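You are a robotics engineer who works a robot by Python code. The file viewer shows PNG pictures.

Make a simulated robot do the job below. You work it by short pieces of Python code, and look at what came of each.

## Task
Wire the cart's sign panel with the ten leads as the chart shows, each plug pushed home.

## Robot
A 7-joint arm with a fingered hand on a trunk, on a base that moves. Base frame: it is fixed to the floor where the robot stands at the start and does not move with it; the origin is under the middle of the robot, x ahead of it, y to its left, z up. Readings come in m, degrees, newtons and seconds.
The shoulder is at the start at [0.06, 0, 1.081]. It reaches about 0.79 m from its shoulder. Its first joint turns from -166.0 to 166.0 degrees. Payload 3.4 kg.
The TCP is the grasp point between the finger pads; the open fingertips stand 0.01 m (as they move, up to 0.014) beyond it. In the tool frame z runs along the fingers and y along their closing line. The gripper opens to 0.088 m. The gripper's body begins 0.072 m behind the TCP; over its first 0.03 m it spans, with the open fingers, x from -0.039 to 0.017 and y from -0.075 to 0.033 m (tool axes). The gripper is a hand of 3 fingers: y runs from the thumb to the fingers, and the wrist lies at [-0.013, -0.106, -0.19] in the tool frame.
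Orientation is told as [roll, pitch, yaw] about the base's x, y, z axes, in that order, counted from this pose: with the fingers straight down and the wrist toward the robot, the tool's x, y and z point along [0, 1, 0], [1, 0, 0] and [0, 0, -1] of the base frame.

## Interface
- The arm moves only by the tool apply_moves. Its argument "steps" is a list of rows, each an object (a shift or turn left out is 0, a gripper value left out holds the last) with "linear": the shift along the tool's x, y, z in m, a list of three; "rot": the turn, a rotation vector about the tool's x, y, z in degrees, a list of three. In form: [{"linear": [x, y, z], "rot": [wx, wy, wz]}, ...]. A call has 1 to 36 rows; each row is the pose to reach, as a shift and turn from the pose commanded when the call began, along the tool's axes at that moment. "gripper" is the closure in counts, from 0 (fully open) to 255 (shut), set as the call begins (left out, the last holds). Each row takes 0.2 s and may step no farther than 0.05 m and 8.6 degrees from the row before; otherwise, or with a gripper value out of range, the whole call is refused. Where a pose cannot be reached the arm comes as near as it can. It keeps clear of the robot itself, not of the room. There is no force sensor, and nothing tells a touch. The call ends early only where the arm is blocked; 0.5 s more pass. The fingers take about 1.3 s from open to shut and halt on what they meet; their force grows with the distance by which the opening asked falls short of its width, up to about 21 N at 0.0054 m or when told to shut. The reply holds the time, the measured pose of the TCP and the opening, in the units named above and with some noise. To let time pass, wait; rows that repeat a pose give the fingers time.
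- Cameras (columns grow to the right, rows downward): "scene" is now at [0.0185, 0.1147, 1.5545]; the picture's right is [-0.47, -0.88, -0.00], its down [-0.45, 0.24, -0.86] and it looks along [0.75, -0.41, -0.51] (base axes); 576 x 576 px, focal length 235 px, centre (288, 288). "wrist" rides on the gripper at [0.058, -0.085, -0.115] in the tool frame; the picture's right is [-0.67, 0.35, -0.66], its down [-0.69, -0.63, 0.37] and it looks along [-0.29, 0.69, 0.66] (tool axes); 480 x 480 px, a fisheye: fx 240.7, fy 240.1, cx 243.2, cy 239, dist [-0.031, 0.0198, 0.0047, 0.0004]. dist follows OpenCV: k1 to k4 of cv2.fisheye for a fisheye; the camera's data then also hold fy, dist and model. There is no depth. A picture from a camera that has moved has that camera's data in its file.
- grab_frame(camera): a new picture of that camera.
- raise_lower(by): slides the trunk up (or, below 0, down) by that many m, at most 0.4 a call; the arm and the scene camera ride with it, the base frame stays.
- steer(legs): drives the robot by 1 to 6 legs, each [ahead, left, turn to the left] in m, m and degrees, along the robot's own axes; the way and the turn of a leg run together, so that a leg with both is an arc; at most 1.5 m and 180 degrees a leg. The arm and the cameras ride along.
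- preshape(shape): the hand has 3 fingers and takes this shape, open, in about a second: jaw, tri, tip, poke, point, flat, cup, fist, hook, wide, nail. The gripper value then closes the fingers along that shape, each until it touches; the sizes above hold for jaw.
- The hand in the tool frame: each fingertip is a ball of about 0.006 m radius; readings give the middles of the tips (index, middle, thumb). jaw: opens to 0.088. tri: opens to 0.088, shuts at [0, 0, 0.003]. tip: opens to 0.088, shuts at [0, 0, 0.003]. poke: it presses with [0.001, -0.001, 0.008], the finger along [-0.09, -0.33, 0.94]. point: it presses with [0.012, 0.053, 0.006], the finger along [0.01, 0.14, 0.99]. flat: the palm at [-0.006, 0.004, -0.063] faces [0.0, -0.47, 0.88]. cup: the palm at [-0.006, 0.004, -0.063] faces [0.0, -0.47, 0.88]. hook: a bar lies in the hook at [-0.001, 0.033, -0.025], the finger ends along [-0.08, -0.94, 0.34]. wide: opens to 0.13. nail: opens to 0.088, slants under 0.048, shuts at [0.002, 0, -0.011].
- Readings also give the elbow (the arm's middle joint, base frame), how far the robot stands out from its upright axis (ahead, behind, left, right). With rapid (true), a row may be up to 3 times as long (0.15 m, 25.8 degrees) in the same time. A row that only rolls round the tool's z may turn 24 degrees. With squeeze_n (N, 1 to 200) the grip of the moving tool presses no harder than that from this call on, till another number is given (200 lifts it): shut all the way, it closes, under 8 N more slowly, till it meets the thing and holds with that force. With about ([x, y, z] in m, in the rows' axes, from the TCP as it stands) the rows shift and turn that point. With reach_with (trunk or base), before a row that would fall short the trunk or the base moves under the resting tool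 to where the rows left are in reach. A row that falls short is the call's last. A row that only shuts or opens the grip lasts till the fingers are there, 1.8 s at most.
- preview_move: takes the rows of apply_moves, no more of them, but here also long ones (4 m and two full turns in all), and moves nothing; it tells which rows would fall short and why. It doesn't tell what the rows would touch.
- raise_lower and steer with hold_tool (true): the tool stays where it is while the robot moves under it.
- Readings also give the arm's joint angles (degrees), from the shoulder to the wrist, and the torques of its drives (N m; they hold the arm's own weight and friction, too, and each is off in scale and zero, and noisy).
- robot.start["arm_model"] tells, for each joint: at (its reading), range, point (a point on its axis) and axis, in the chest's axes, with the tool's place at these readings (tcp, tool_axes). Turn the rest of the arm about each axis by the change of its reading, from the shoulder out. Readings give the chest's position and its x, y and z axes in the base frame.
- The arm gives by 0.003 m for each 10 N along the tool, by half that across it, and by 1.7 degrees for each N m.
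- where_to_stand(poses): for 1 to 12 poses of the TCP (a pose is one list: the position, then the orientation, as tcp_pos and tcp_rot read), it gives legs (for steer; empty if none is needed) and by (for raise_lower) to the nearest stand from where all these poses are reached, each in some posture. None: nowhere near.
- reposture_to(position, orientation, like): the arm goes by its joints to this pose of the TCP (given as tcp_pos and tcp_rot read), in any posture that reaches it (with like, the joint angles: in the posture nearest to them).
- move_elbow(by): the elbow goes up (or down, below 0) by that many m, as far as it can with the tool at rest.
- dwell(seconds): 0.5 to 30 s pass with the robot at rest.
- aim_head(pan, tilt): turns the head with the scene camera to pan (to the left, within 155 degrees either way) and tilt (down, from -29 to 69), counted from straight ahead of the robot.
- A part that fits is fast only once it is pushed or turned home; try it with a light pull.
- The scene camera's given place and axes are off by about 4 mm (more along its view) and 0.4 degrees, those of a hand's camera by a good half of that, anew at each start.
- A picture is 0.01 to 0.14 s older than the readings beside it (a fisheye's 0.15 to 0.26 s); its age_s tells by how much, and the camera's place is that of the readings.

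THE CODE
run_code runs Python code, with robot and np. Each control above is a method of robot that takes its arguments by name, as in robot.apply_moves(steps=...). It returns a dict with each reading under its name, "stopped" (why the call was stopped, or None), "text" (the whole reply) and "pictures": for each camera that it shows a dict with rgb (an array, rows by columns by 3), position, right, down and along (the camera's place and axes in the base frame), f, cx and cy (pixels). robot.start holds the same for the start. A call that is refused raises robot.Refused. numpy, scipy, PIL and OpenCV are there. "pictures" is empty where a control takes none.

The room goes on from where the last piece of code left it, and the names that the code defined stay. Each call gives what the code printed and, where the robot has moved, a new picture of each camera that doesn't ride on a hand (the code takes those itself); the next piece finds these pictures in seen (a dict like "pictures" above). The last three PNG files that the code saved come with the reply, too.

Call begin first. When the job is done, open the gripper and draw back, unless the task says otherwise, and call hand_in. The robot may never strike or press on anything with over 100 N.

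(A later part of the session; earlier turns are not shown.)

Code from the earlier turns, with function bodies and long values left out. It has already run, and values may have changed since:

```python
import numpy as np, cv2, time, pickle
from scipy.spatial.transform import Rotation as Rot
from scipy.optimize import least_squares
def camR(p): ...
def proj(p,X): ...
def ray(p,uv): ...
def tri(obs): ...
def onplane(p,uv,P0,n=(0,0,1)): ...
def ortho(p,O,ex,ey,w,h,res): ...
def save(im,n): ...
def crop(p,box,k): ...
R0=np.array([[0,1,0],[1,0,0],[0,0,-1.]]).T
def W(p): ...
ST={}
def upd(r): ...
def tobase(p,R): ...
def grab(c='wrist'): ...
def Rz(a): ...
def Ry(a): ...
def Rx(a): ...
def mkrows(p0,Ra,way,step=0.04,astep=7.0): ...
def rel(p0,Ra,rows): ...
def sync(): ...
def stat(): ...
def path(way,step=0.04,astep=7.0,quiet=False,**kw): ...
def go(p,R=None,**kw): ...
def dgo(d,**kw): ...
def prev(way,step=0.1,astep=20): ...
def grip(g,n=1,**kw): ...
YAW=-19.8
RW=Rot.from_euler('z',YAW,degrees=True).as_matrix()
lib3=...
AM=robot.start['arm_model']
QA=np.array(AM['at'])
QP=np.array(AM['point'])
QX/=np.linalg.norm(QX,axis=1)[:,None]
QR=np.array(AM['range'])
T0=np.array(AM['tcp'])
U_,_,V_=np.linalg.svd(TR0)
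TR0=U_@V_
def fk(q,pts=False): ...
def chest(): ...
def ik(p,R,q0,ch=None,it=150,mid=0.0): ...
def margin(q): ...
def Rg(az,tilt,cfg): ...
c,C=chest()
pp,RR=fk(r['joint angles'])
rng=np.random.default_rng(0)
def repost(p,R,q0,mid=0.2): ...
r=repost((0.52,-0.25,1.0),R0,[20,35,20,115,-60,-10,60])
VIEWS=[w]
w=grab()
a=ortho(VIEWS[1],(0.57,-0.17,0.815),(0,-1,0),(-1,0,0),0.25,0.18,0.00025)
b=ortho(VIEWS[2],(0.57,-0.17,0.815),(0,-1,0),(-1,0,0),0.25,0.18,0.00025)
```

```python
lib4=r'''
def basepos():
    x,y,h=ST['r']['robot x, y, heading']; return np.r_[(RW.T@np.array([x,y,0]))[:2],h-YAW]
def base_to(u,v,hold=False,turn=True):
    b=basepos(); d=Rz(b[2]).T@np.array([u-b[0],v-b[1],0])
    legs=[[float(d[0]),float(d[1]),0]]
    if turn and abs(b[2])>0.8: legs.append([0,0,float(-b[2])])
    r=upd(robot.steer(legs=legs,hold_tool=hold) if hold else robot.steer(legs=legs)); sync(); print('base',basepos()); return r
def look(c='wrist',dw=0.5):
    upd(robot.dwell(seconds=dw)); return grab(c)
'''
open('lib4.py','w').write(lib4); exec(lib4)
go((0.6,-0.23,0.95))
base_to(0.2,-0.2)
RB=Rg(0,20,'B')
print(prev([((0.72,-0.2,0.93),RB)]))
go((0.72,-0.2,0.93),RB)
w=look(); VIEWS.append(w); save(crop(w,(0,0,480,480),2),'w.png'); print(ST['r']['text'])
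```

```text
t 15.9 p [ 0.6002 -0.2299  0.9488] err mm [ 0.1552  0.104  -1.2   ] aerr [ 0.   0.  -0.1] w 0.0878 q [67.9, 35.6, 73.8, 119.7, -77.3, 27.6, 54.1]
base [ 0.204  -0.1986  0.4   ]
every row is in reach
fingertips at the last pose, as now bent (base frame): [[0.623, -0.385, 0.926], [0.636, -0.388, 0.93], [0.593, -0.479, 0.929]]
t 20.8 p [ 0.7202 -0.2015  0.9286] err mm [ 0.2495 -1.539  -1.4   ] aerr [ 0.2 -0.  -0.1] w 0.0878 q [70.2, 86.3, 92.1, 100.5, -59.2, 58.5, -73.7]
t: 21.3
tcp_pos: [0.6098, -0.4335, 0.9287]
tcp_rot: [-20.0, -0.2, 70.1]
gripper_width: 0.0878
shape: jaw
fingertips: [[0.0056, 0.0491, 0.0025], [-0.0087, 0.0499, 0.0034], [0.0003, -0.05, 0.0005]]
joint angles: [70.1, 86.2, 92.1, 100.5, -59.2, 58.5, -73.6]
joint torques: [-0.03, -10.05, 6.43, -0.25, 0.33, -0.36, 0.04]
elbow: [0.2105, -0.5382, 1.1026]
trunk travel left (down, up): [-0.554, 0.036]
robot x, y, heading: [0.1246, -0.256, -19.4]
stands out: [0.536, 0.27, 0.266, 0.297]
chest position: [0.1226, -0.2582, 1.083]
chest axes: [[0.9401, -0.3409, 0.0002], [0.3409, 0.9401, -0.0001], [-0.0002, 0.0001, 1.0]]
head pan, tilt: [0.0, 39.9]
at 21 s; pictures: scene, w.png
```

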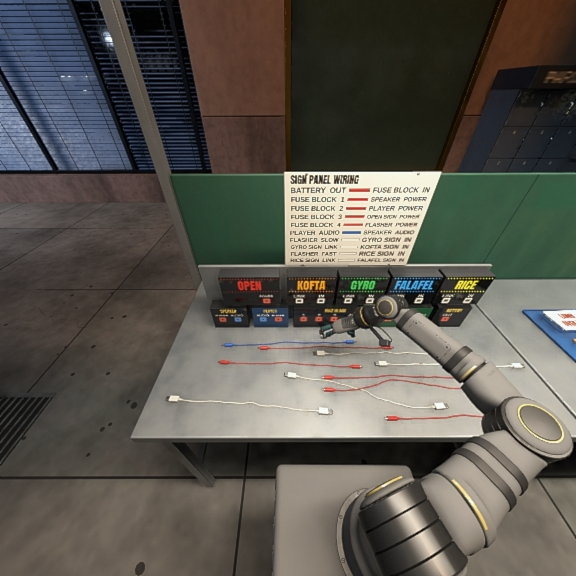

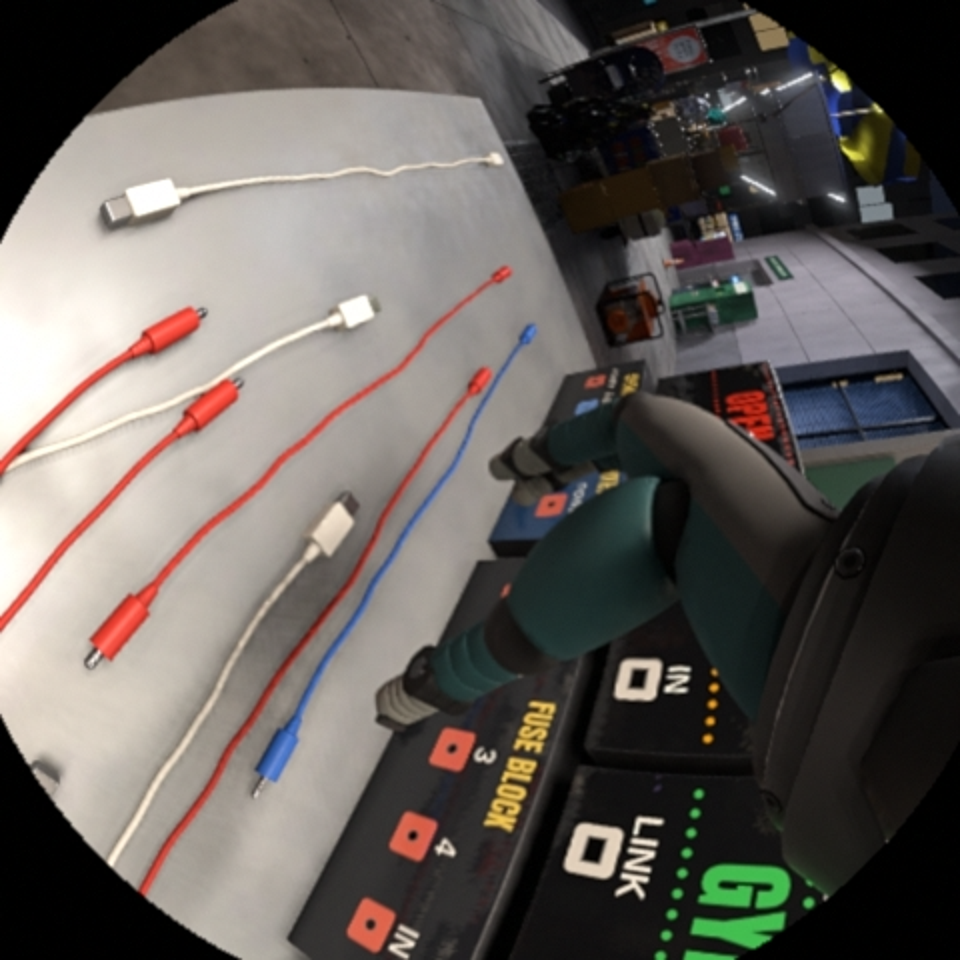

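```python
r=grip(215); print(r['gripper_width'],r['fingertips'])
CAL=[]
def shot():
    w=look(); w['r']={k:v for k,v in ST['r'].items() if k not in('pictures','text')}; w['cp']=ST['cp'].copy(); w['cR']=ST['cR'].copy(); return w
CAL.append(shot())
poses=[((0.76,-0.2,0.87),RB),((0.76,-0.12,0.87),RB),((0.76,-0.12,0.96),RB),((0.76,-0.2,0.96),RB),((0.76,-0.28,0.90),RB),
((0.74,-0.28,0.90),Rg(-30,20,'B')),((0.75,-0.25,0.90),Rg(-60,10,'B')),((0.76,-0.27,0.90),R0),((0.76,-0.30,0.92),Rx(20)@Ry(-20)@R0),((0.76,-0.22,0.92),Rx(-20)@Ry(-20)@R0),((0.76,-0.3,0.93),Rz(-30)@Ry(-20)@R0)]
print(prev(poses[:6],step=0.2,astep=60))
for p,R in poses:
    if not go(p,R): break
    CAL.append(shot())
save(crop(CAL[1],(0,0,480,480),2),'w.png')
ims=[ortho(c,(0.842,-0.2,0.9),(0,-1,0),(0,0,-1),0.4,0.2,0.0008) for c in CAL]
while len(ims)%3: ims.append(ims[0]*0)
save(np.vstack([np.hstack(ims[i:i+3]) for i in range(0,len(ims),3)]),'a.png')
```

```text
0.0141 [[0.0053, 0.0106, 0.0029], [-0.0094, 0.0104, 0.0028], [0.0007, -0.0096, 0.0011]]
every row is in reach
fingertips at the last pose, as now bent (base frame): [[0.609, -0.503, 0.895], [0.618, -0.513, 0.9], [0.591, -0.523, 0.898]]
t 25.3 p [ 0.7608 -0.2001  0.8676] err mm [ 0.7679 -0.1307 -2.4   ] aerr [ 0.1 -0.  -0.1] w 0.0147 q [61.7, 91.5, 86.0, 88.2, -61.0, 55.5, -80.7]
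t 26.9 p [ 0.7607 -0.1213  0.8704] err mm [ 0.6609 -1.3069  0.4   ] aerr [-0.  -0.  -0.1] w 0.0147 q [53.6, 88.9, 83.8, 92.2, -65.2, 48.3, -68.7]
t 28.6 p [ 0.7614 -0.1199  0.9606] err mm [1.4174 0.1346 0.6   ] aerr [ 0.1 -0.   0. ] w 0.0147 q [53.9, 79.8, 92.4, 91.0, -57.7, 56.4, -65.7]
t 30.1 p [ 0.7605 -0.1996  0.9604] err mm [0.4705 0.4    0.4   ] aerr [0.2 0.2 0. ] w 0.0147 q [61.7, 81.8, 93.7, 87.1, -53.5, 62.9, -76.8]
t 31.8 p [ 0.7618 -0.2795  0.9002] err mm [1.8044 0.53   0.2   ] aerr [ 0.2 -0.1 -0. ] w 0.0147 q [66.2, 89.6, 90.5, 79.8, -54.9, 66.5, -90.5]
t 34.0 p [ 0.7398 -0.279   0.9   ] err mm [-0.1597  1.0188 -0.    ] aerr [0.3 0.1 0.2] w 0.0147 q [77.9, 78.4, 83.0, 104.5, -69.0, 40.1, -48.0]
t 36.1 p [ 0.7501 -0.2513  0.9005] err mm [ 0.0616 -1.2813  0.5   ] aerr [-0.  -0.1 -0. ] w 0.0147 q [67.7, 59.8, 72.7, 107.6, -80.0, 30.0, 7.5]
t 38.1 p [ 0.7599 -0.2706  0.9002] err mm [-0.1152 -0.5956  0.2   ] aerr [ 0.3 -0.3 -0.1] w 0.0147 q [62.7, 52.2, 65.1, 106.1, -86.2, 29.8, 48.4]
t 40.2 p [ 0.7597 -0.2999  0.9202] err mm [-0.3028  0.1089  0.2   ] aerr [-0.   0.3 -0. ] w 0.0147 q [84.7, 68.3, 73.5, 114.0, -122.7, 12.2, 75.6]
t 42.4 p [ 0.7597 -0.2195  0.92  ] err mm [-0.3194  0.4532 -0.    ] aerr [ 0.2 -0.   0.1] w 0.0147 q [62.0, 64.5, 75.7, 123.2, -142.6, 58.4, 78.9]
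t 44.7 p [ 0.7605 -0.2992  0.9302] err mm [0.5026 0.824  0.2   ] aerr [ 0.3 -0.2  0.2] w 0.0147 q [69.4, 69.8, 80.0, 119.4, -137.4, 68.4, 98.5]
at 45 s; pictures: scene, w.png, a.png
```

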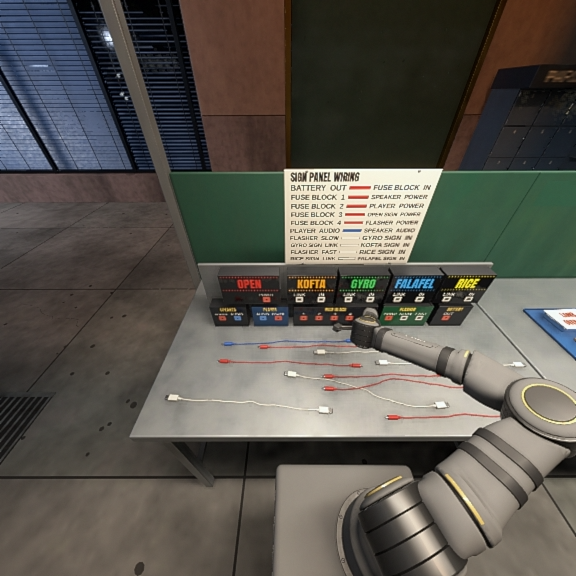

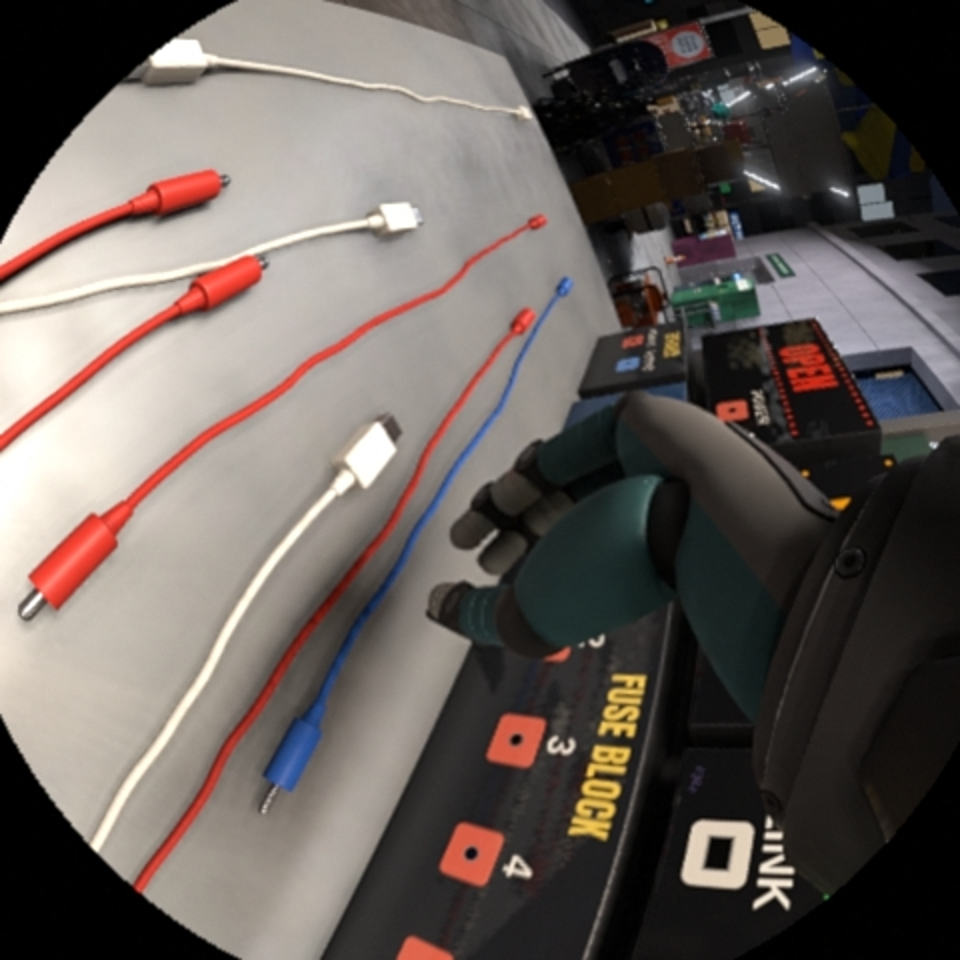

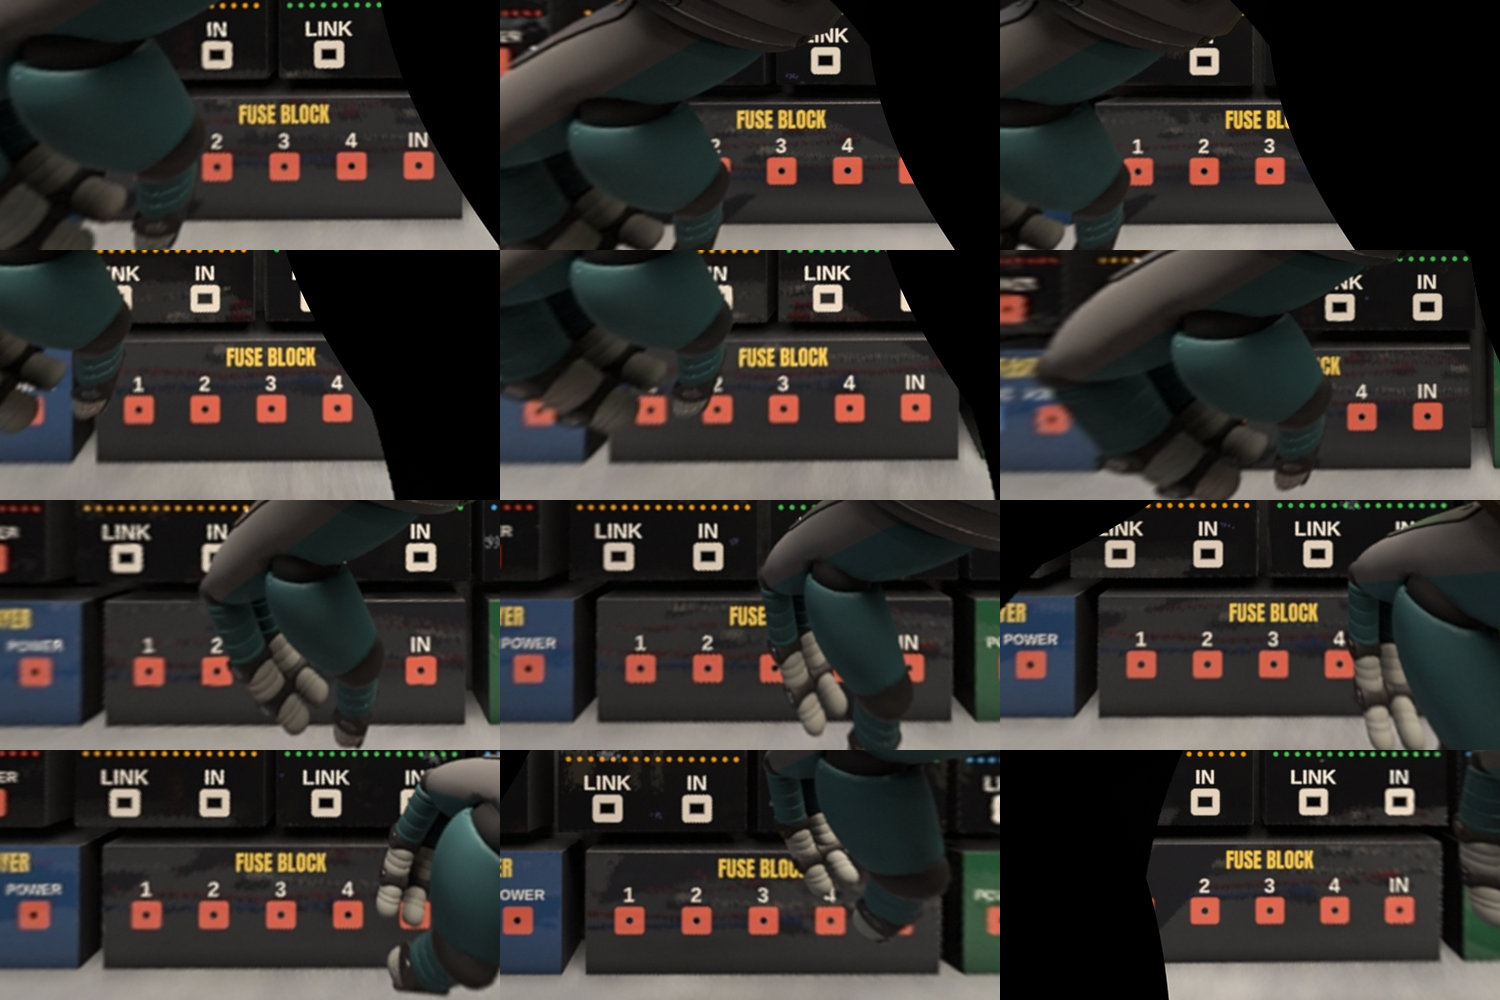

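```python
lib5=r'''
def sockdet(p,X,col,half=0.022,res=0.0002,dbg=False):
    """centre of the socket plate near X, seen on the plane u=X[0]; returns pixel, 3d point, size"""
    im=ortho(p,X,(0,-1,0),(0,0,-1),2*half,2*half,res).astype(float)
    if col=='r': s=im[...,0]-0.5*(im[...,1]+im[...,2])*0.3
    elif col=='w': s=im.mean(2)
    else: s=im[...,1]*0.5+im[...,2]*0.5
    n=s.shape[0]
    hi=np.percentile(s,85); lo=np.percentile(s,30)
    m=(s>(hi+lo)/2).astype(np.uint8)
    cs,_=cv2.findContours(m,cv2.RETR_EXTERNAL,cv2.CHAIN_APPROX_NONE)
    best=None
    for c in cs:
        x,y,w_,h_=cv2.boundingRect(c)
        if x<=0 or y<=0 or x+w_>=n or y+h_>=n: continue
        if not(0.019<w_*res<0.029 and 0.018<h_*res<0.029): continue
        A=cv2.contourArea(c)
        if A<0.86*w_*h_: continue
        M=cv2.moments(c); best=(M['m10']/M['m00'],M['m01']/M['m00'],w_*res,h_*res)
    if best is None: return (None,im) if dbg else None
    Y=np.array(X)+np.array([0,-(best[0]-n/2+.5)*res,-(best[1]-n/2+.5)*res])
    out=(proj(p,Y),Y,best[2:])
    return (out,im) if dbg else out
'''
open('lib5.py','w').write(lib5); exec(lib5)
def pxy(i,x,y): return proj(CAL[i],np.array([0.842,-0.2-(x-250)*0.0008,0.9-(y-125)*0.0008]))
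X,e=tri([(CAL[0],pxy(0,284,166)),(CAL[2],pxy(2,270,171)),(CAL[3],pxy(3,271,158)),(CAL[4],pxy(4,283,158)),(CAL[8],pxy(8,273,164)),(CAL[10],pxy(10,263,170))]); print(X,e)
X,e=tri([(CAL[0],pxy(0,329,54)),(CAL[1],pxy(1,325,61)),(CAL[4],pxy(4,327,48)),(CAL[5],pxy(5,339,57)),(CAL[8],pxy(8,318,53)),(CAL[11],pxy(11,313,51))]); print(X,e)
```

```text
[ 0.8658 -0.2188  0.8501] [1.3536444372356728, 1.4604759663182831, 0.40428097582194683, 0.4091374763927669, 1.4556723313021676, 0.6668823024187881]
[ 0.8639 -0.259   0.9507] [1.6861661447137948, 2.648852884000522, 0.6349577850699993, 0.6651784072801751, 1.1164657564523772, 1.6618649622054666]
at 45 s; pictures: none, as the robot has not moved
```

```python
S0={'FB1':(0.865,-0.105,0.85,'r'),'FB2':(0.865,-0.162,0.85,'r'),'FB3':(0.865,-0.219,0.85,'r'),'FB4':(0.865,-0.276,0.85,'r'),'FBIN':(0.865,-0.333,0.85,'r'),
'KLINK':(0.865,-0.085,0.95,'w'),'KIN':(0.865,-0.162,0.95,'w'),'GLINK':(0.865,-0.259,0.95,'w'),'GIN':(0.865,-0.335,0.95,'w'),'PPOW':(0.865,-0.005,0.85,'r')}
OBS=[]; tiles=[]
for i,c in enumerate(CAL):
    row=[]
    for k,v in S0.items():
        o,im=sockdet(c,np.array(v[:3]),v[3],dbg=True)
        im=cv2.resize(im.clip(0,255).astype(np.uint8),(110,110),interpolation=cv2.INTER_AREA)
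        if o is not None:
            OBS.append((i,k,o[0],o[2])); cv2.circle(im,(5,5),4,(0,255,0),-1)
        row.append(im)
    tiles.append(np.hstack(row))
save(np.vstack(tiles),'a.png'); print(len(OBS))
for k in S0:
    ob=[(CAL[i],uv) for i,kk,uv,_ in OBS if kk==k]
    if len(ob)>1:
        X,e=tri(ob); print(k,X,np.round(e,1),np.mean([s_ for i,kk,uv,s_ in OBS if kk==k],0))
for c in CAL[:4]: print(c['tR'].T@(c['position']-c['tp']),(c['tR'].T@camR(c)).ravel())
```

```text
66
FB1 [ 0.8644 -0.1001  0.8503] [0.6 0.8 0.3 0.2 1.  0.9 0.9] [0.0271 0.0253]
FB2 [ 0.8656 -0.1595  0.8499] [1.3 1.8 0.7 0.3 1.4 0.6 0.6 0.7] [0.0268 0.0251]
FB3 [ 0.8647 -0.2192  0.8509] [1.7 1.5 1.9 0.5 0.3 1.5 0.4 0.2 0.9] [0.0267 0.025 ]
FB4 [ 0.8652 -0.279   0.8506] [1.4 1.9 0.5 0.1 0.4 1.7 0.4 0.2 0.8] [0.0267 0.0251]
FBIN [ 0.8657 -0.3395  0.8509] [0.7 0.6 0.4 0.4 0.3] [0.027  0.0251]
KLINK [ 0.8647 -0.0805  0.95  ] [0.2 0.5 1.1 0.9 0.8] [0.0274 0.0251]
KIN [ 0.8661 -0.1596  0.9497] [1.2 2.2 1.1 0.5 1.4 0.8 0.9 1.4] [0.0269 0.025 ]
GLINK [ 0.8642 -0.2595  0.9504] [1.3 2.6 0.5 0.9 1.3 0.7 1. ] [0.0268 0.0249]
GIN [ 0.8653 -0.3392  0.9505] [0.8 0.4 0.4] [0.0269 0.025 ]
PPOW [ 0.8639 -0.0012  0.8506] [0.3 0.3 0.9 0.7 0.9] [0.0277 0.0252]
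[ 0.0579 -0.086  -0.1145] [-0.6693 -0.6861 -0.2852  0.3496 -0.6295  0.6939 -0.6556  0.3647  0.6612]
[ 0.0598 -0.0841 -0.1158] [-0.6686 -0.6865 -0.2858  0.3488 -0.629   0.6948 -0.6567  0.3648  0.66  ]
[ 0.0588 -0.084  -0.114 ] [-0.6692 -0.6865 -0.2845  0.3489 -0.6282  0.6954 -0.6561  0.3661  0.6599]
[ 0.0607 -0.0857 -0.1145] [-0.6691 -0.6853 -0.2876  0.3487 -0.6312  0.6928 -0.6563  0.3633  0.6613]
at 45 s; pictures: a.png
```

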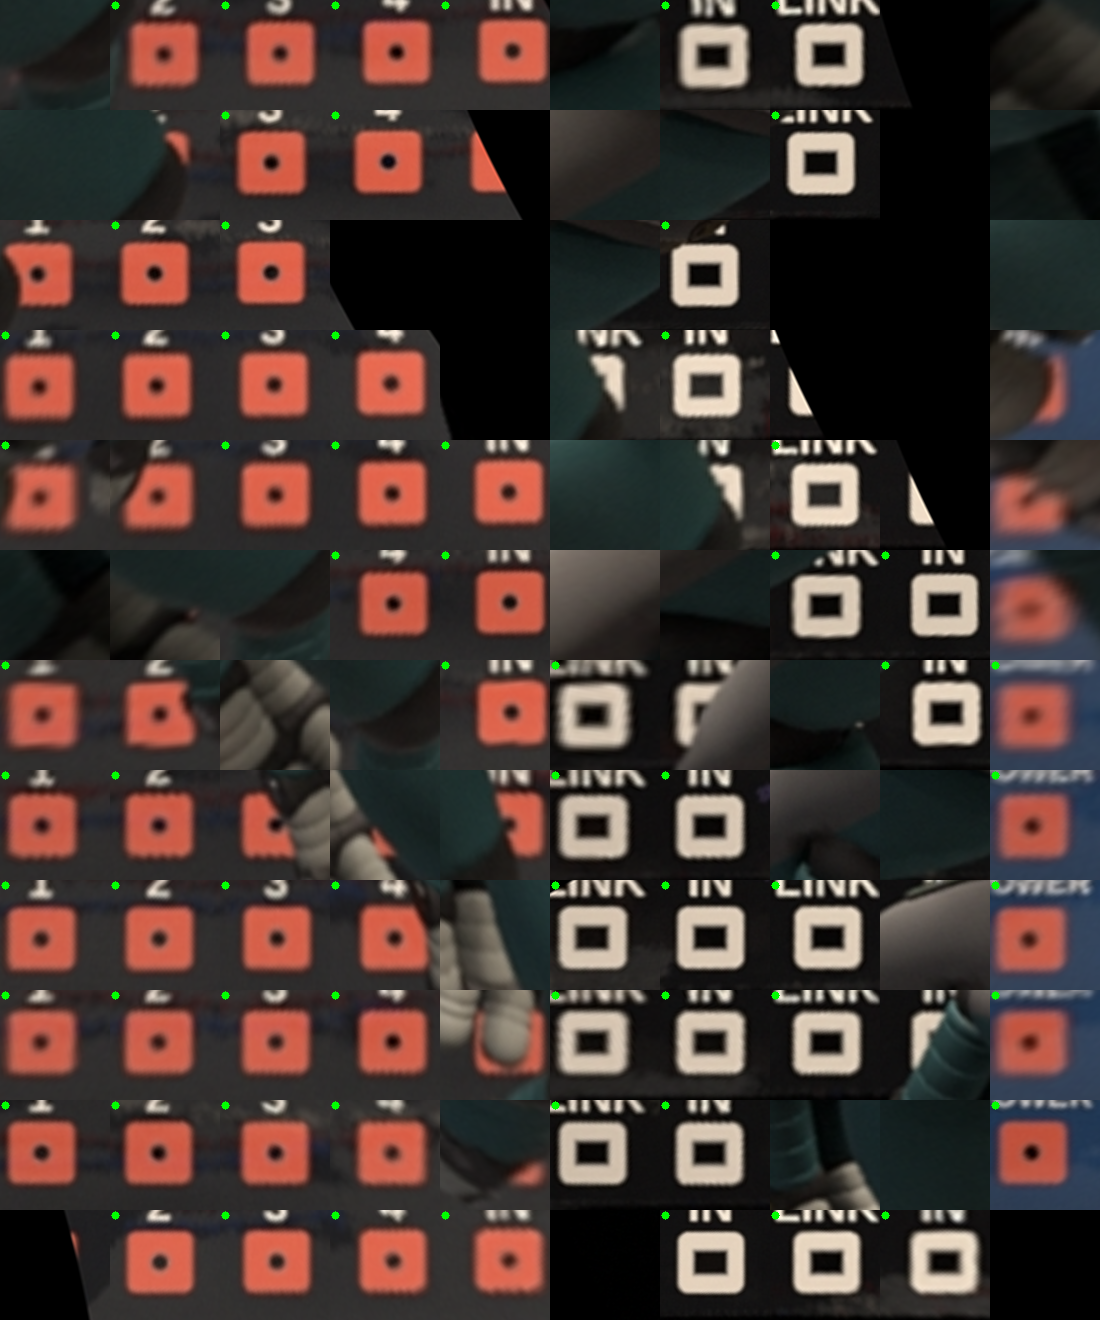

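```python
bad={(2,'FB1'),(4,'FB1'),(4,'FB2'),(6,'FB2'),(10,'FB4')}
OB=[o for o in OBS if (o[0],o[1]) not in bad]
keys=list(S0); 
CT=np.mean([c['tR'].T@(c['position']-c['tp']) for c in CAL],0); CR=Rot.from_matrix([c['tR'].T@camR(c) for c in CAL]).mean().as_matrix(); print(CT,CR)
def withpose(c,pos,R):
    q=dict(c); q['position']=pos; q['right'],q['down'],q['along']=R.T; return q
def srcpose(c,src):
    if src=='cam': R=camR(c)@CR.T; return c['position']-R@CT,R
    if src=='tcp': return c['tp'],c['tR']
    if src=='cmd': return c['cp'],c['cR']
    if src=='fk':
        r=c['r']; C=np.array(r['chest axes']).T; U,_,V=np.linalg.svd(C); C=RW.T@U@V; p,R=fk(r['joint angles']); return RW.T@np.array(r['chest position'])+C@p,C@R
def camof(c,src,x):
    p,R=srcpose(c,src)
    return withpose(c,p+R@(CT+x[:3]),R@Rot.from_rotvec(x[3:6]).as_matrix()@CR)
for src in ['cam','tcp','cmd','fk']:
    def f(x):
        cs=[camof(c,src,x) for c in CAL]; X=x[6:].reshape(-1,3)
        return np.concatenate([proj(cs[i],X[keys.index(k)])-uv for i,k,uv,_ in OB])
    x0=np.r_[np.zeros(6),np.ravel([S0[k][:3] for k in keys])]
    o=least_squares(f,x0); print(src,'rms',np.sqrt(np.mean(o.fun**2)),o.x[:3]*1000,np.degrees(o.x[3:6])); print(o.x[6:].reshape(-1,3).T)
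for c in CAL:
    p,R=srcpose(c,'cam'); pf,Rf=srcpose(c,'fk'); print((p-c['cp'])*1000,(c['tp']-c['cp'])*1000,(pf-c['cp'])*1000,np.degrees(Rot.from_matrix(R@c['cR'].T).as_rotvec()).round(2),c['r']['chest position'],c['r']['robot x, y, heading'])
```

```text
[ 0.0587 -0.0856 -0.115 ] [[-0.6694 -0.6857 -0.2859]
 [ 0.3484 -0.6296  0.6944]
 [-0.6561  0.3652  0.6604]]
cam rms 0.523401025202726 [-0.7437 -2.5919 -1.8769] [-0.4345  0.0657 -0.5037]
[[ 0.8634  0.865   0.8648  0.8655  0.8662  0.864   0.866   0.865   0.8665  0.8625]
 [-0.0981 -0.1582 -0.2184 -0.2785 -0.339  -0.0777 -0.1582 -0.259  -0.3391  0.0022]
 [ 0.8522  0.8515  0.8523  0.8522  0.8523  0.9523  0.9516  0.9522  0.9522  0.852 ]]
tcp rms 0.6347947053560091 [ 0.2494 -0.8056  1.0297] [-0.2903 -0.0195 -0.3659]
[[ 0.8653  0.8668  0.8665  0.8671  0.8675  0.8644  0.8665  0.8659  0.8675  0.8633]
 [-0.0973 -0.1576 -0.2179 -0.2775 -0.3374 -0.0779 -0.1578 -0.2579 -0.3372  0.0016]
 [ 0.8488  0.8486  0.8495  0.8493  0.8493  0.9489  0.9492  0.9494  0.9495  0.849 ]]
cmd rms 0.35798278034762376 [-0.2705 -1.2468 -2.1218] [-0.2418  0.2214 -0.227 ]
[[ 0.865   0.8645  0.8647  0.8654  0.8663  0.8657  0.8649  0.8649  0.8663  0.8645]
 [-0.0977 -0.1581 -0.2181 -0.278  -0.3385 -0.0776 -0.1583 -0.2582 -0.3386  0.0027]
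 [ 0.8509  0.8516  0.8519  0.8516  0.8512  0.9512  0.9516  0.9519  0.9515  0.8507]]
fk rms 0.37868489418226325 [-0.2697 -0.683   3.2381] [-0.3354  0.0932 -0.375 ]
[[ 0.8648  0.8653  0.8672  0.8675  0.8684  0.8651  0.8653  0.8674  0.8681  0.8641]
 [-0.0994 -0.1586 -0.2181 -0.2778 -0.3375 -0.0795 -0.159  -0.2583 -0.3377 -0.0003]
 [ 0.8477  0.8478  0.8469  0.8472  0.8473  0.9468  0.9468  0.9466  0.9471  0.8476]]
[ 1.3553 -1.8275 -1.5119] [ 0.4979 -1.3433 -1.2   ] [ 1.7082 -0.3904 -1.1304] [ 0.03  0.01 -0.08] [0.1226, -0.2582, 1.083] [0.1246, -0.256, -19.4]
[ 0.2711  1.0529 -0.2195] [ 1.5695 -0.586  -0.6   ] [ 2.445  -1.2891 -1.1415] [ 0.1  -0.04 -0.05] [0.1228, -0.2582, 1.083] [0.1246, -0.256, -19.4]
[ 0.5939  0.6453 -0.6028] [ 0.6271 -1.2128  0.4   ] [ 0.6655 -0.2291 -0.1637] [0.12 0.03 0.  ] [0.122, -0.2575, 1.0842] [0.1246, -0.256, -19.4]
[ 0.0396 -0.1912 -0.5084] [1.5115 0.1685 0.7   ] [ 1.7318 -1.9336 -1.8081] [ 0.03  0.13 -0.11] [0.1222, -0.2586, 1.0754] [0.1246, -0.256, -19.4]
[ 0.1492 -1.0139 -0.4541] [0.4781 0.0839 0.3   ] [ 1.8198 -1.6685 -1.042 ] [ 0.08  0.09 -0.02] [0.1221, -0.2588, 1.0754] [0.1246, -0.256, -19.4]
[ 1.3414 -0.3405 -0.2087] [1.8044 0.53   0.4   ] [ 2.5712 -0.1831  0.7229] [ 0.06  0.04 -0.01] [0.1225, -0.2579, 1.0774] [0.1246, -0.256, -19.4]
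[-0.8268 -0.3968  0.6351] [-0.1597  1.0188 -0.1   ] [ 0.6741  0.6164 -0.1554] [0.12 0.09 0.3 ] [0.1222, -0.2573, 1.0804] [0.1246, -0.256, -19.4]
[ 0.5798 -0.0945 -0.3728] [-0.4277  0.6682 -0.3   ] [ 1.4655 -0.5826 -0.6473] [-0.04 -0.21 -0.07] [0.1222, -0.2576, 1.076] [0.1246, -0.256, -19.4]
[-0.9322 -0.4165 -0.2404] [ 0.1407 -0.716  -0.    ] [ 1.4731  0.3054 -0.6681] [ 0.35 -0.17 -0.11] [0.1222, -0.2576, 1.0757] [0.1246, -0.256, -19.4]
[-0.3625 -0.6558  1.7295] [-0.3969  0.075   0.1   ] [ 0.5638 -0.8586 -0.7649] [ 0.16  0.18 -0.09] [0.1219, -0.2577, 1.0757] [0.1246, -0.256, -19.4]
[ 0.0365 -0.2353  0.6375] [-0.2253  0.487  -0.1   ] [ 1.2747  0.2051 -0.7673] [ 0.21 -0.11  0.06] [0.1222, -0.2575, 1.0757] [0.1246, -0.256, -19.4]
[-0.0275 -0.7725  0.5562] [0.4424 0.696  0.2   ] [ 0.9733  0.2747 -1.3893] [ 0.19 -0.19  0.13] [0.1221, -0.2576, 1.0757] [0.1246, -0.256, -19.4]
at 45 s; pictures: none, as the robot has not moved
```

```python
SOCK={'SPOW':(0.222,0,'r'),'SAUD':(0.162,0,'b'),'PAUD':(0.062,0,'b'),'PPOW':(0.002,0,'r'),'FB1':(-0.098,0,'r'),'FB2':(-0.158,0,'r'),'FB3':(-0.218,0,'r'),'FB4':(-0.278,0,'r'),'FBIN':(-0.338,0,'r'),
'KLINK':(-0.078,1,'w'),'KIN':(-0.158,1,'w'),'GLINK':(-0.258,1,'w'),'GIN':(-0.338,1,'w')}
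def spos(k): return np.array([0.865,SOCK[k][0],0.8515+0.1*SOCK[k][1]])
def f(x):
    cs=[camof(c,'cmd',x) for c in CAL]; Rr=Rot.from_rotvec(x[9:12]).as_matrix(); c0=np.array([0.865,-0.2,0.85])
    return np.r_[np.concatenate([proj(cs[i],Rr@(spos(k)-c0)+c0+x[6:9])-uv for i,k,uv,_ in OB]),x[:3]/0.0025*0.35,x[3:6]/0.005*0.35]
o=least_squares(f,np.zeros(12)); print(np.sqrt(np.mean(o.fun**2)),o.x[:3]*1000,np.degrees(o.x[3:6]),o.x[6:9]*1000,np.degrees(o.x[9:12]))
cov=np.linalg.inv(o.jac.T@o.jac)*0.36**2; print(np.sqrt(np.diag(cov))*1000)
XC=o.x[:6].copy()
MT=CT+XC[:3]; MR=Rot.from_rotvec(XC[3:6]).as_matrix()@CR
def fixcam(c): return withpose(c,c['cp']+c['cR']@MT,c['cR']@MR)
def shot(dw=0.5):
    w=look(dw=dw) if dw else grab(); w['r']={k:v for k,v in ST['r'].items() if k not in('pictures','text')}; w['cp']=ST['cp'].copy(); w['cR']=ST['cR'].copy(); return fixcam(w)
CC=[fixcam(c) for c in CAL]
def grid(im,res,step=0.005,col=(0,255,0)):
    im=im.copy(); H,Wd=im.shape[:2]
    n=int(max(H,Wd)*res/step/2)+1
    for i in range(-n,n+1):
        for j in range(-n,n+1):
            x=int(round(Wd/2-.5+i*step/res)); y=int(round(H/2-.5+j*step/res))
            if 0<=x<Wd and 0<=y<H: cv2.circle(im,(x,y),2 if (i==0 or j==0) else 1,col,-1)
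    return im
def top(c,u,v,z=0.8075,w_=0.08,h_=0.05,res=0.0002): return grid(ortho(c,(u,v,z),(0,-1,0),(-1,0,0),w_,h_,res),res)
ims=[np.hstack([top(CC[i],u,v) for i in (0,1,5,7)]) for (u,v) in [(0.79,-0.275),(0.685,-0.275),(0.735,-0.16)]]
save(np.vstack(ims),'a.png')
```

```text
0.38093168036596586 [-0.1956 -1.2803 -1.9671] [-0.2588  0.2125 -0.2034] [-0.1055 -0.224   0.0057] [-0.0021  0.2012  0.3605]
[0.2728 0.2011 0.3258 0.7822 0.8791 1.2575 0.1502 0.1705 0.2776 0.8753 2.1167 1.6443]
at 45 s; pictures: a.png
```

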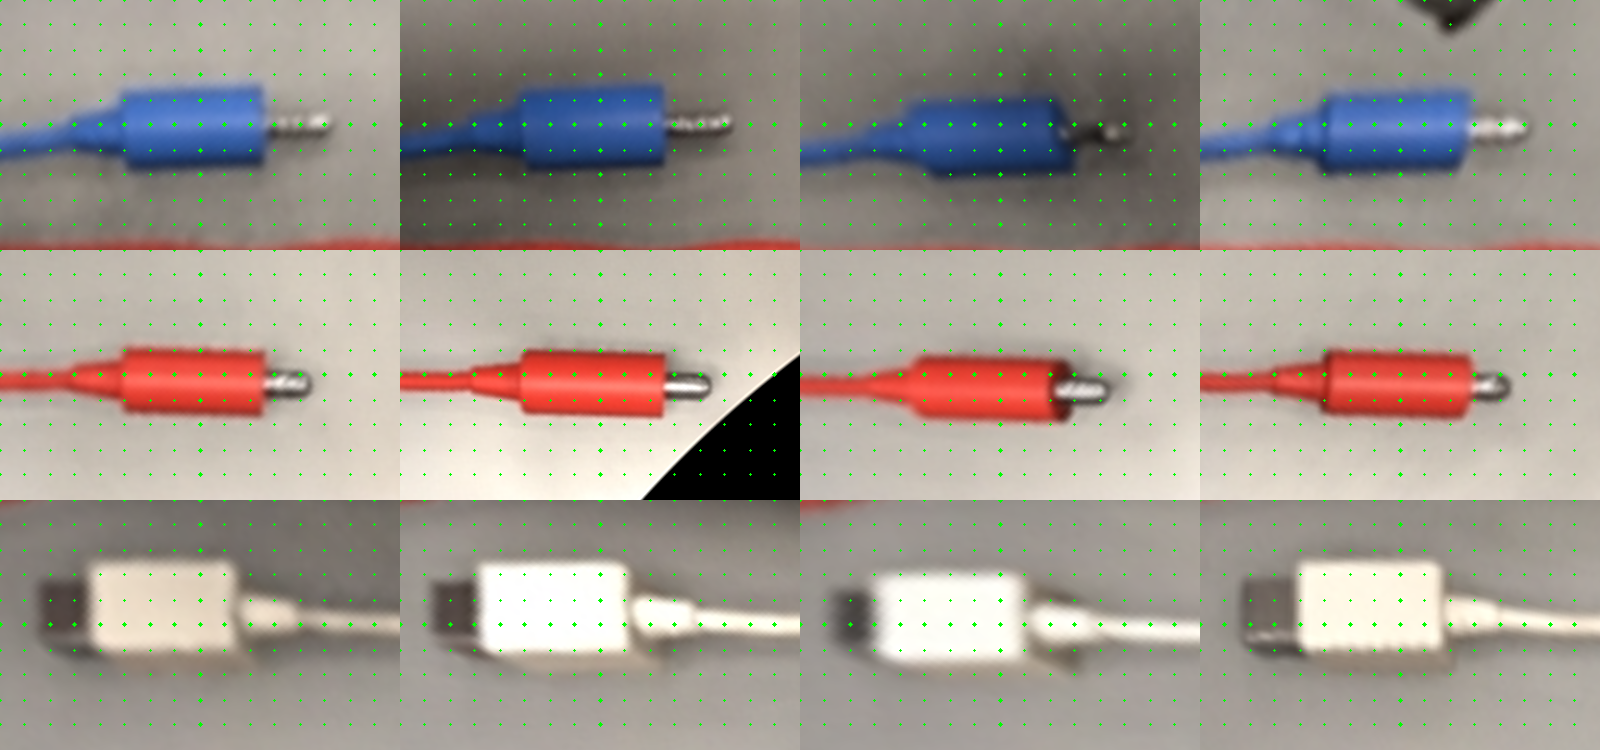

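```python
lib6=r'''
from scipy.ndimage import map_coordinates, gaussian_filter1d
from scipy.spatial import ConvexHull
DIM={'r':dict(L=0.028,R=0.0065,pl=0.0095,pr=0.00275),'b':dict(L=0.028,R=0.0065,pl=0.014,pr=0.00175),'w':dict(L=0.028,Wd=0.016,H=0.012,pl=0.012,pw=0.0117,ph=0.008)}
_a=np.linspace(0,2*np.pi,32,endpoint=False)
def ring(x,r): return np.stack([np.full(32,x),r*np.cos(_a),r*np.sin(_a)],1)
def boxp(x0,x1,w_,h_): return np.array([[x,y,z] for x in (x0,x1) for y in (-w_/2,w_/2) for z in (-h_/2,h_/2)])
def rbox(x0,x1,w_,h_,c):
    return np.vstack([boxp(x0,x1,w_-2*c,h_-2*c),boxp(x0+c,x1-c,w_,h_-2*c),boxp(x0+c,x1-c,w_-2*c,h_),boxp(x0+.3*c,x1-.3*c,w_-2*c,h_-.6*c),boxp(x0+c,x1-c,w_-.6*c,h_-.6*c),boxp(x0+.3*c,x1-.3*c,w_-.6*c,h_-2*c)])
def parts(col,D=None):
    """plug frame: origin at the middle of the body, x toward the tip, z up"""
    D=D or DIM[col]; h=D['L']/2
    if col=='w':
        return {'body':rbox(-h,h,D['Wd'],D['H'],0.0012),'pin':boxp(h,h+D['pl'],D['pw'],D['ph']),'boot':np.vstack([ring(-h,0.0037),ring(-h-0.011,0.0025)])}
    return {'body':np.vstack([ring(-h,D['R']),ring(h,D['R'])]),'pin':np.vstack([ring(h,D['pr']),ring(h+D['pl']-0.0012,D['pr']),ring(h+D['pl'],D['pr']*0.55)]),'boot':np.vstack([ring(-h,0.0037),ring(-h-0.011,0.0025)])}
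def Rp(az,pit=0,roll=0): return Rz(az)@Ry(-pit)@Rx(roll)
def hulls(c,col,pos,R,D=None):
    out={}
    for k,P in parts(col,D).items():
        uv=proj(c,P@R.T+pos); h=ConvexHull(uv); out[k]=(h.vertices,uv[h.vertices],h.equations)
    return out
def iscol(px,col):
    r,g,b=px[...,0],px[...,1],px[...,2]
    if col=='r': return (r>1.55*g+3)&(r>1.55*b+3)
    if col=='b': return (b>1.5*r+3)&(b>1.2*g)
    return px.min(-1)>-1
def samp(c,uv):
    im=c['rgb']; m=uv.astype(np.float32)
    return cv2.remap(im.astype(np.float32),m[...,0],m[...,1],cv2.INTER_CUBIC)
def edges(c,col,pos,R,D=None,win=3.0,use=('body',),mask=None,gmin=6):
    H=hulls(c,col,pos,R,D); E=[]
    off=np.arange(-win-2,win+2.01,0.25)
    for k in use:
        idx,uv,_=H[k]; n=len(idx); S=[]; acc=0.0
        for i in range(n):
            a,b=uv[i],uv[(i+1)%n]; l=np.linalg.norm(b-a)
            if l<1e-6: continue
            nn=np.array([b[1]-a[1],a[0]-b[0]])/l
            while acc<l:
                t=acc/l; S.append((idx[i],idx[(i+1)%n],t,a+(b-a)*t,nn)); acc+=1.2
            acc-=l
        for (i0,i1,t,q,nn) in S:
            if any((H[o][2][:,:2]@q+H[o][2][:,2]).max()<1.2 for o in H if o!=k): continue
            if not(4<q[0]<475 and 4<q[1]<475 and np.hypot(q[0]-243,q[1]-239)<272) and c.get('model')=='fisheye': continue
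            if mask is not None and mask[int(round(q[1])),int(round(q[0]))]: continue
            pr=samp(c,(q[None]+off[:,None]*nn[None])[None])[0]
            g=np.linalg.norm(gaussian_filter1d(pr,1.5,axis=0,order=1),axis=1)*4
            best=None
            for j in range(8,len(off)-8):
                if g[j]>=g[j-1] and g[j]>g[j+1] and g[j]>gmin:
                    if k!='pin' and col!='w' and not(iscol(pr[j-6],col) and not iscol(pr[j+8],col)): continue
                    sc=min(g[j],40)/(1+(off[j]/(0.7*win))**2)
                    if best is None or sc>best[0]: best=(sc,j)
            if best is None: continue
            j=best[1]; d=off[j]+0.25*0.5*(g[j-1]-g[j+1])/(g[j-1]-2*g[j]+g[j+1])
            E.append((k,i0,i1,t,q+d*nn,nn))
    return E
def eres(c,E,col,pos,R,D=None):
    if not E: return np.zeros(0)
    P=parts(col,D); X=np.array([P[k][i0]*(1-t)+P[k][i1]*t for k,i0,i1,t,_,_ in E])
    return ((proj(c,X@R.T+pos)-np.array([e[4] for e in E]))*np.array([e[5] for e in E])).sum(1)
def fitplug(cs,col,fpose,x0,prior=None,wins=(4,3,2,1.5),use=('body',),mask=None):
    """fpose(x,i)->(pos,R,D)"""
    x=np.array(x0,float)
    for win in wins:
        Es=[edges(c,col,*fpose(x,i),win=win,use=use,mask=mask) for i,c in enumerate(cs)]
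        def f(y): return np.concatenate([eres(c,E,col,*fpose(y,i)) for i,(c,E) in enumerate(zip(cs,Es))]+[prior(y) if prior else 1e-3*(y-x0)])
        o=least_squares(f,x,loss='cauchy',f_scale=max(0.35,win/5),diff_step=None); x=o.x
    n=sum(map(len,Es))
    return x,Es,(n,round(float(np.median(np.abs(o.fun[:n]))),2) if n else None)
def overlay(c,col,pos,R,D=None,E=None,half=40,k=6,extra=None,ctr=None):
    q=proj(c,pos+R[:,0]*0.004) if ctr is None else ctr; x0,y0=int(q[0])-half,int(q[1])-half
    im=crop(c,(x0,y0,x0+2*half,y0+2*half),k).copy()
    T=lambda uv:np.round(((np.array(uv)-[x0,y0]+.5)*k-.5)*16).astype(np.int32)
    for kk,(idx,uv,_) in hulls(c,col,pos,R,D).items(): cv2.polylines(im,[T(uv)],True,(0,255,0),1,cv2.LINE_AA,4)
    for e in (E or []): cv2.circle(im,tuple(T(e[4]).tolist()),20,(255,255,0),-1,cv2.LINE_AA,4)
    for P in (extra or []): cv2.polylines(im,[T(proj(c,P))],True,(0,255,255),1,cv2.LINE_AA,4)
    return im
'''
open('lib6.py','w').write(lib6); exec(lib6)
rows=[]
for col,c0,az in [('b',(0.7895,-0.2735),-87.5),('r',(0.6835,-0.2738),-91),('r',(0.600,-0.174),90)]:
    cs=[CC[i] for i in (0,1,4,6,7,8)] if az<0 else [CC[i] for i in (0,1,2,3,4)]
    def fp(x,i):
        D=dict(DIM[col]); D['L']+=x[4]/1000; D['R']+=x[5]/1000
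        return np.array([c0[0],c0[1],0.8075])+x[:3]/1000,Rp(az+x[3]),D
    x,Es,q=fitplug(cs,col,fp,np.zeros(6),wins=(6,4,3,2)); print(col,x,q)
    rows.append(np.hstack([overlay(c,col,*fp(x,i),E=Es[i],k=4,half=36) for i,c in enumerate(cs[:5])]))
save(np.vstack(rows),'a.png')
```

```text
b [-1.6915 -0.4934  1.446  -0.1087 -0.5978 -0.1271] (318, 0.12)
r [-0.5267 -0.2763  2.0332 -0.6488 -0.6714 -0.1634] (400, 0.14)
r [ 0.1644  5.0783  1.6076 -3.0659 -1.2138  0.1259] (195, 0.24)
at 45 s; pictures: a.png
```

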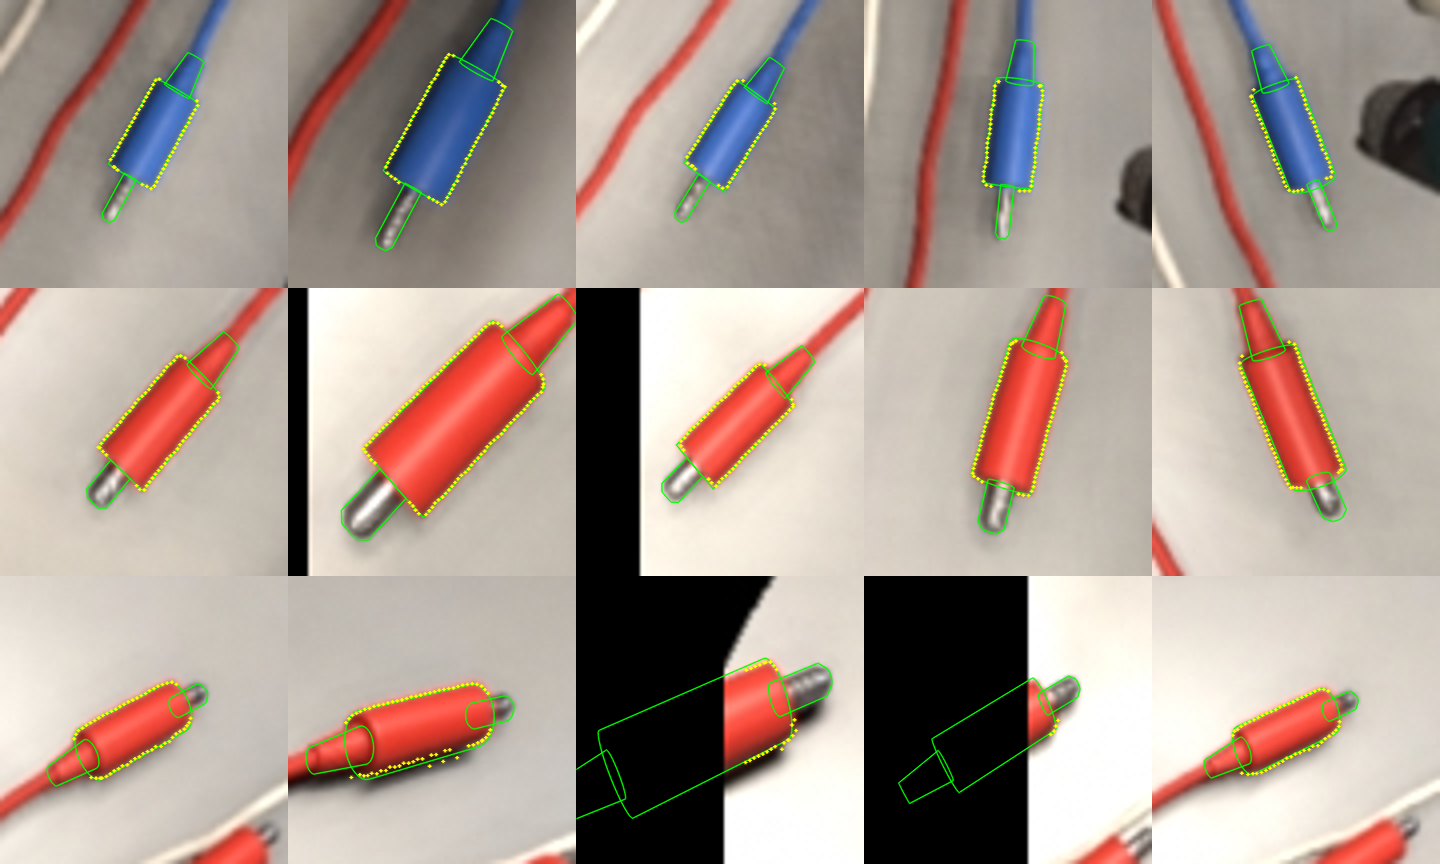

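```python
for k in 'rb': DIM[k]['L']=0.0275; DIM[k]['R']=0.0064
SOCK.update({'OPOW':(0.042,1,'r'),'FPOW':(-0.438,0,'r'),'SLOW':(-0.498,0,'w'),'FAST':(-0.558,0,'w'),'BAT':(-0.658,0,'r'),'FLINK':(-0.438,1,'w'),'FIN':(-0.518,1,'w'),'RLINK':(-0.618,1,'w'),'RIN':(-0.698,1,'w')})
UNSURE={'OPOW','FPOW','SLOW','FAST','BAT','FLINK','FIN','RLINK','RIN','SPOW','SAUD','PAUD'}
lib7=r'''
PLW,PLH,PLR=0.0268,0.0250,0.003
def plate_pts(n=5):
    P=[];N=[]
    for t in np.linspace(-1,1,2*n+1):
        for s in (-1,1):
            P.append([0,s*PLW/2,t*(PLH/2-PLR-0.0005)]);N.append([0,s,0])
            P.append([0,t*(PLW/2-PLR-0.0005),s*PLH/2]);N.append([0,0,s])
    return np.array(P),np.array(N,float)
PP,PN=plate_pts()
def platecol(px,col):
    r,g,b=px[...,0],px[...,1],px[...,2]
    if col=='r': return (r>1.35*g)&(r>1.35*b)&(r>60)
    if col=='b': return (b>1.25*r)&(b>70)
    return (px.min(-1)>70)&(r<1.35*g)
def sock_edges(c,win,names=None,maxd=0.33,mask=None):
    E=[]; off=np.arange(-win-2,win+2.01,0.25)
    for k in (names or SOCK):
        if names is None and k in UNSURE: continue
        S=spos(k); col=SOCK[k][2]; dv=S-c['position']; d=np.linalg.norm(dv)
        if d>maxd or dv[0]/d<0.3: continue
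        X=S+PP; q=proj(c,X); tg=proj(c,X+np.cross(PN,[1,0,0])*1e-3)-q; o_=proj(c,X+PN*1e-3)-q
        nn=np.stack([tg[:,1],-tg[:,0]],1); nn/=np.linalg.norm(nn,axis=1)[:,None]; nn*=np.sign((nn*o_).sum(1))[:,None]
        Ek=[]
        for i in range(len(X)):
            if not(6<q[i,0]<473 and 6<q[i,1]<473 and np.hypot(q[i,0]-243,q[i,1]-239)<268): continue
            if mask is not None and mask[int(round(q[i,1])),int(round(q[i,0]))]: continue
            pr=samp(c,(q[i][None]+off[:,None]*nn[i][None])[None])[0]
            ch=pr[:,0] if col=='r' else pr.mean(1)
            g=-gaussian_filter1d(ch,1.5,order=1)*4
            j=8+int(np.argmax(g[8:-8]))
            if g[j]<8 or g[j]<g[j-1] or g[j]<=g[j+1] or not platecol(pr[j-6],col): continue
            dd=off[j]+0.125*(g[j-1]-g[j+1])/(g[j-1]-2*g[j]+g[j+1])
            Ek.append((k,X[i],q[i]+dd*nn[i],nn[i]))
        if len(Ek)>=6: E+=Ek
    return E
def moved(c,x):
    """camera after correcting the tool pose by x (mm, deg about the TCP)"""
    p=c['cp']+x[:3]/1000; R=Rot.from_rotvec(np.radians(x[3:6])).as_matrix()@c['cR']
    q=withpose(c,p+R@MT,R@MR); q['cp']=p; q['cR']=R; return q
def localize(c,mask=None,wins=(7,4,2,1.5),sp=4.0,sr=0.25,maxd=0.33,names=None):
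    x=np.zeros(7)
    for win in wins:
        E=sock_edges(moved(c,x),win,mask=mask,maxd=maxd,names=names)
        if len(E)<12: return c,None,'none'
        X=np.array([e[1] for e in E]); Q=np.array([e[2] for e in E]); N=np.array([e[3] for e in E])
        s=max(0.3,win/4)
        def f(y):
            r=((proj(moved(c,y),X)-Q)*N).sum(1)+y[6]
            r=np.sign(r)*s*np.sqrt(np.log1p((r/s)**2))
            return np.r_[r/0.5,y[:3]/sp,y[3:6]/sr,y[6]/0.1]
        o=least_squares(f,x); x=o.x
    r=((proj(moved(c,x),X)-Q)*N).sum(1)+x[6]
    from collections import Counter
    return moved(c,x),x,(dict(Counter(e[0] for e in E)),round(float(np.median(np.abs(r))),2))
def reloc(c=None,**kw):
    c=c or shot()
    c2,x,q=localize(c,**kw); print('loc',None if x is None else x.round(2),q)
    if x is not None: ST['cp'],ST['cR']=c2['cp'].copy(),c2['cR'].copy()
    return c2
'''
open('lib7.py','w').write(lib7); exec(lib7)
A=np.array([c['rgb'].astype(float) for c in CAL]); mx=A.max(0).max(-1); sd=A.std(0).mean(-1)
m=((sd<22)&(mx<175)).astype(np.uint8)
m=cv2.morphologyEx(m,cv2.MORPH_CLOSE,np.ones((7,7),np.uint8))
n,lab=cv2.connectedComponents(m); HM=cv2.dilate((lab==lab[270,310]).astype(np.uint8),np.ones((5,5),np.uint8))>0
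im=CAL[1]['rgb'].copy(); im[HM]=im[HM]//2+np.array([0,0,120],np.uint8); save(cv2.resize(im,None,fx=2,fy=2),'a.png')
for c in CC:
    c2,x,q=localize(c,mask=HM); print(x.round(2),q)
```

```text
[ 0.42  1.77 -1.06  0.05 -0.2  -0.59 -0.05] ({'FB2': 44, 'FB3': 44, 'FB4': 44, 'FBIN': 40, 'KIN': 44, 'GLINK': 44}, 0.1)
[ 0.65  1.13 -0.75 -0.04 -0.06 -0.44 -0.13] ({'FB2': 6, 'FB3': 44, 'FB4': 44, 'FBIN': 9, 'GLINK': 44}, 0.11)
[ 0.41  1.34 -0.71 -0.01 -0.18 -0.55 -0.12] ({'FB1': 30, 'FB2': 44, 'FB3': 44, 'KIN': 39}, 0.1)
[ 0.56  1.32 -0.48 -0.01 -0.27 -0.64 -0.08] ({'FB1': 44, 'FB2': 44, 'FB3': 44, 'FB4': 44, 'KLINK': 13, 'KIN': 44}, 0.1)
[ 0.31  0.86 -0.25  0.04 -0.23 -0.62 -0.06] ({'FB2': 31, 'FB3': 44, 'FB4': 44, 'FBIN': 44, 'KIN': 13, 'GLINK': 44}, 0.1)
[ 0.56  1.13 -0.07  0.08 -0.26 -0.4  -0.07] ({'FB4': 44, 'FBIN': 44, 'GLINK': 42, 'GIN': 44}, 0.14)
[-0.45  1.61  0.02  0.01 -0.03 -0.1  -0.03] ({'FB2': 30, 'FBIN': 44, 'KIN': 16, 'GIN': 44}, 0.12)
[-0.06  0.99 -0.3  -0.34 -0.32 -0.38 -0.03] ({'FB1': 44, 'FB2': 44, 'FB3': 21, 'FBIN': 21, 'KLINK': 44, 'KIN': 44}, 0.11)
[-0.7   1.57  0.03  0.01 -0.14 -0.53 -0.08] ({'FB1': 44, 'FB2': 44, 'FB3': 44, 'FB4': 30, 'KLINK': 44, 'KIN': 44, 'GLINK': 44}, 0.13)
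[-0.83  1.43  0.69 -0.15  0.27 -0.51 -0.06] ({'FB1': 44, 'FB2': 44, 'FB3': 44, 'FB4': 44, 'FBIN': 7, 'KLINK': 44, 'KIN': 44, 'GLINK': 44, 'GIN': 9}, 0.1)
[ 0.01  0.67  0.31 -0.06 -0.01 -0.42 -0.08] ({'PPOW': 44, 'FB1': 44, 'FB2': 44, 'FB3': 44, 'FB4': 44, 'KLINK': 44, 'KIN': 44}, 0.11)
[-0.86  0.9  -0.45  0.12 -0.01 -0.47 -0.09] ({'FB2': 44, 'FB3': 44, 'FB4': 44, 'FBIN': 44, 'KIN': 44, 'GLINK': 44, 'GIN': 44}, 0.12)
at 45 s; pictures: a.png
```

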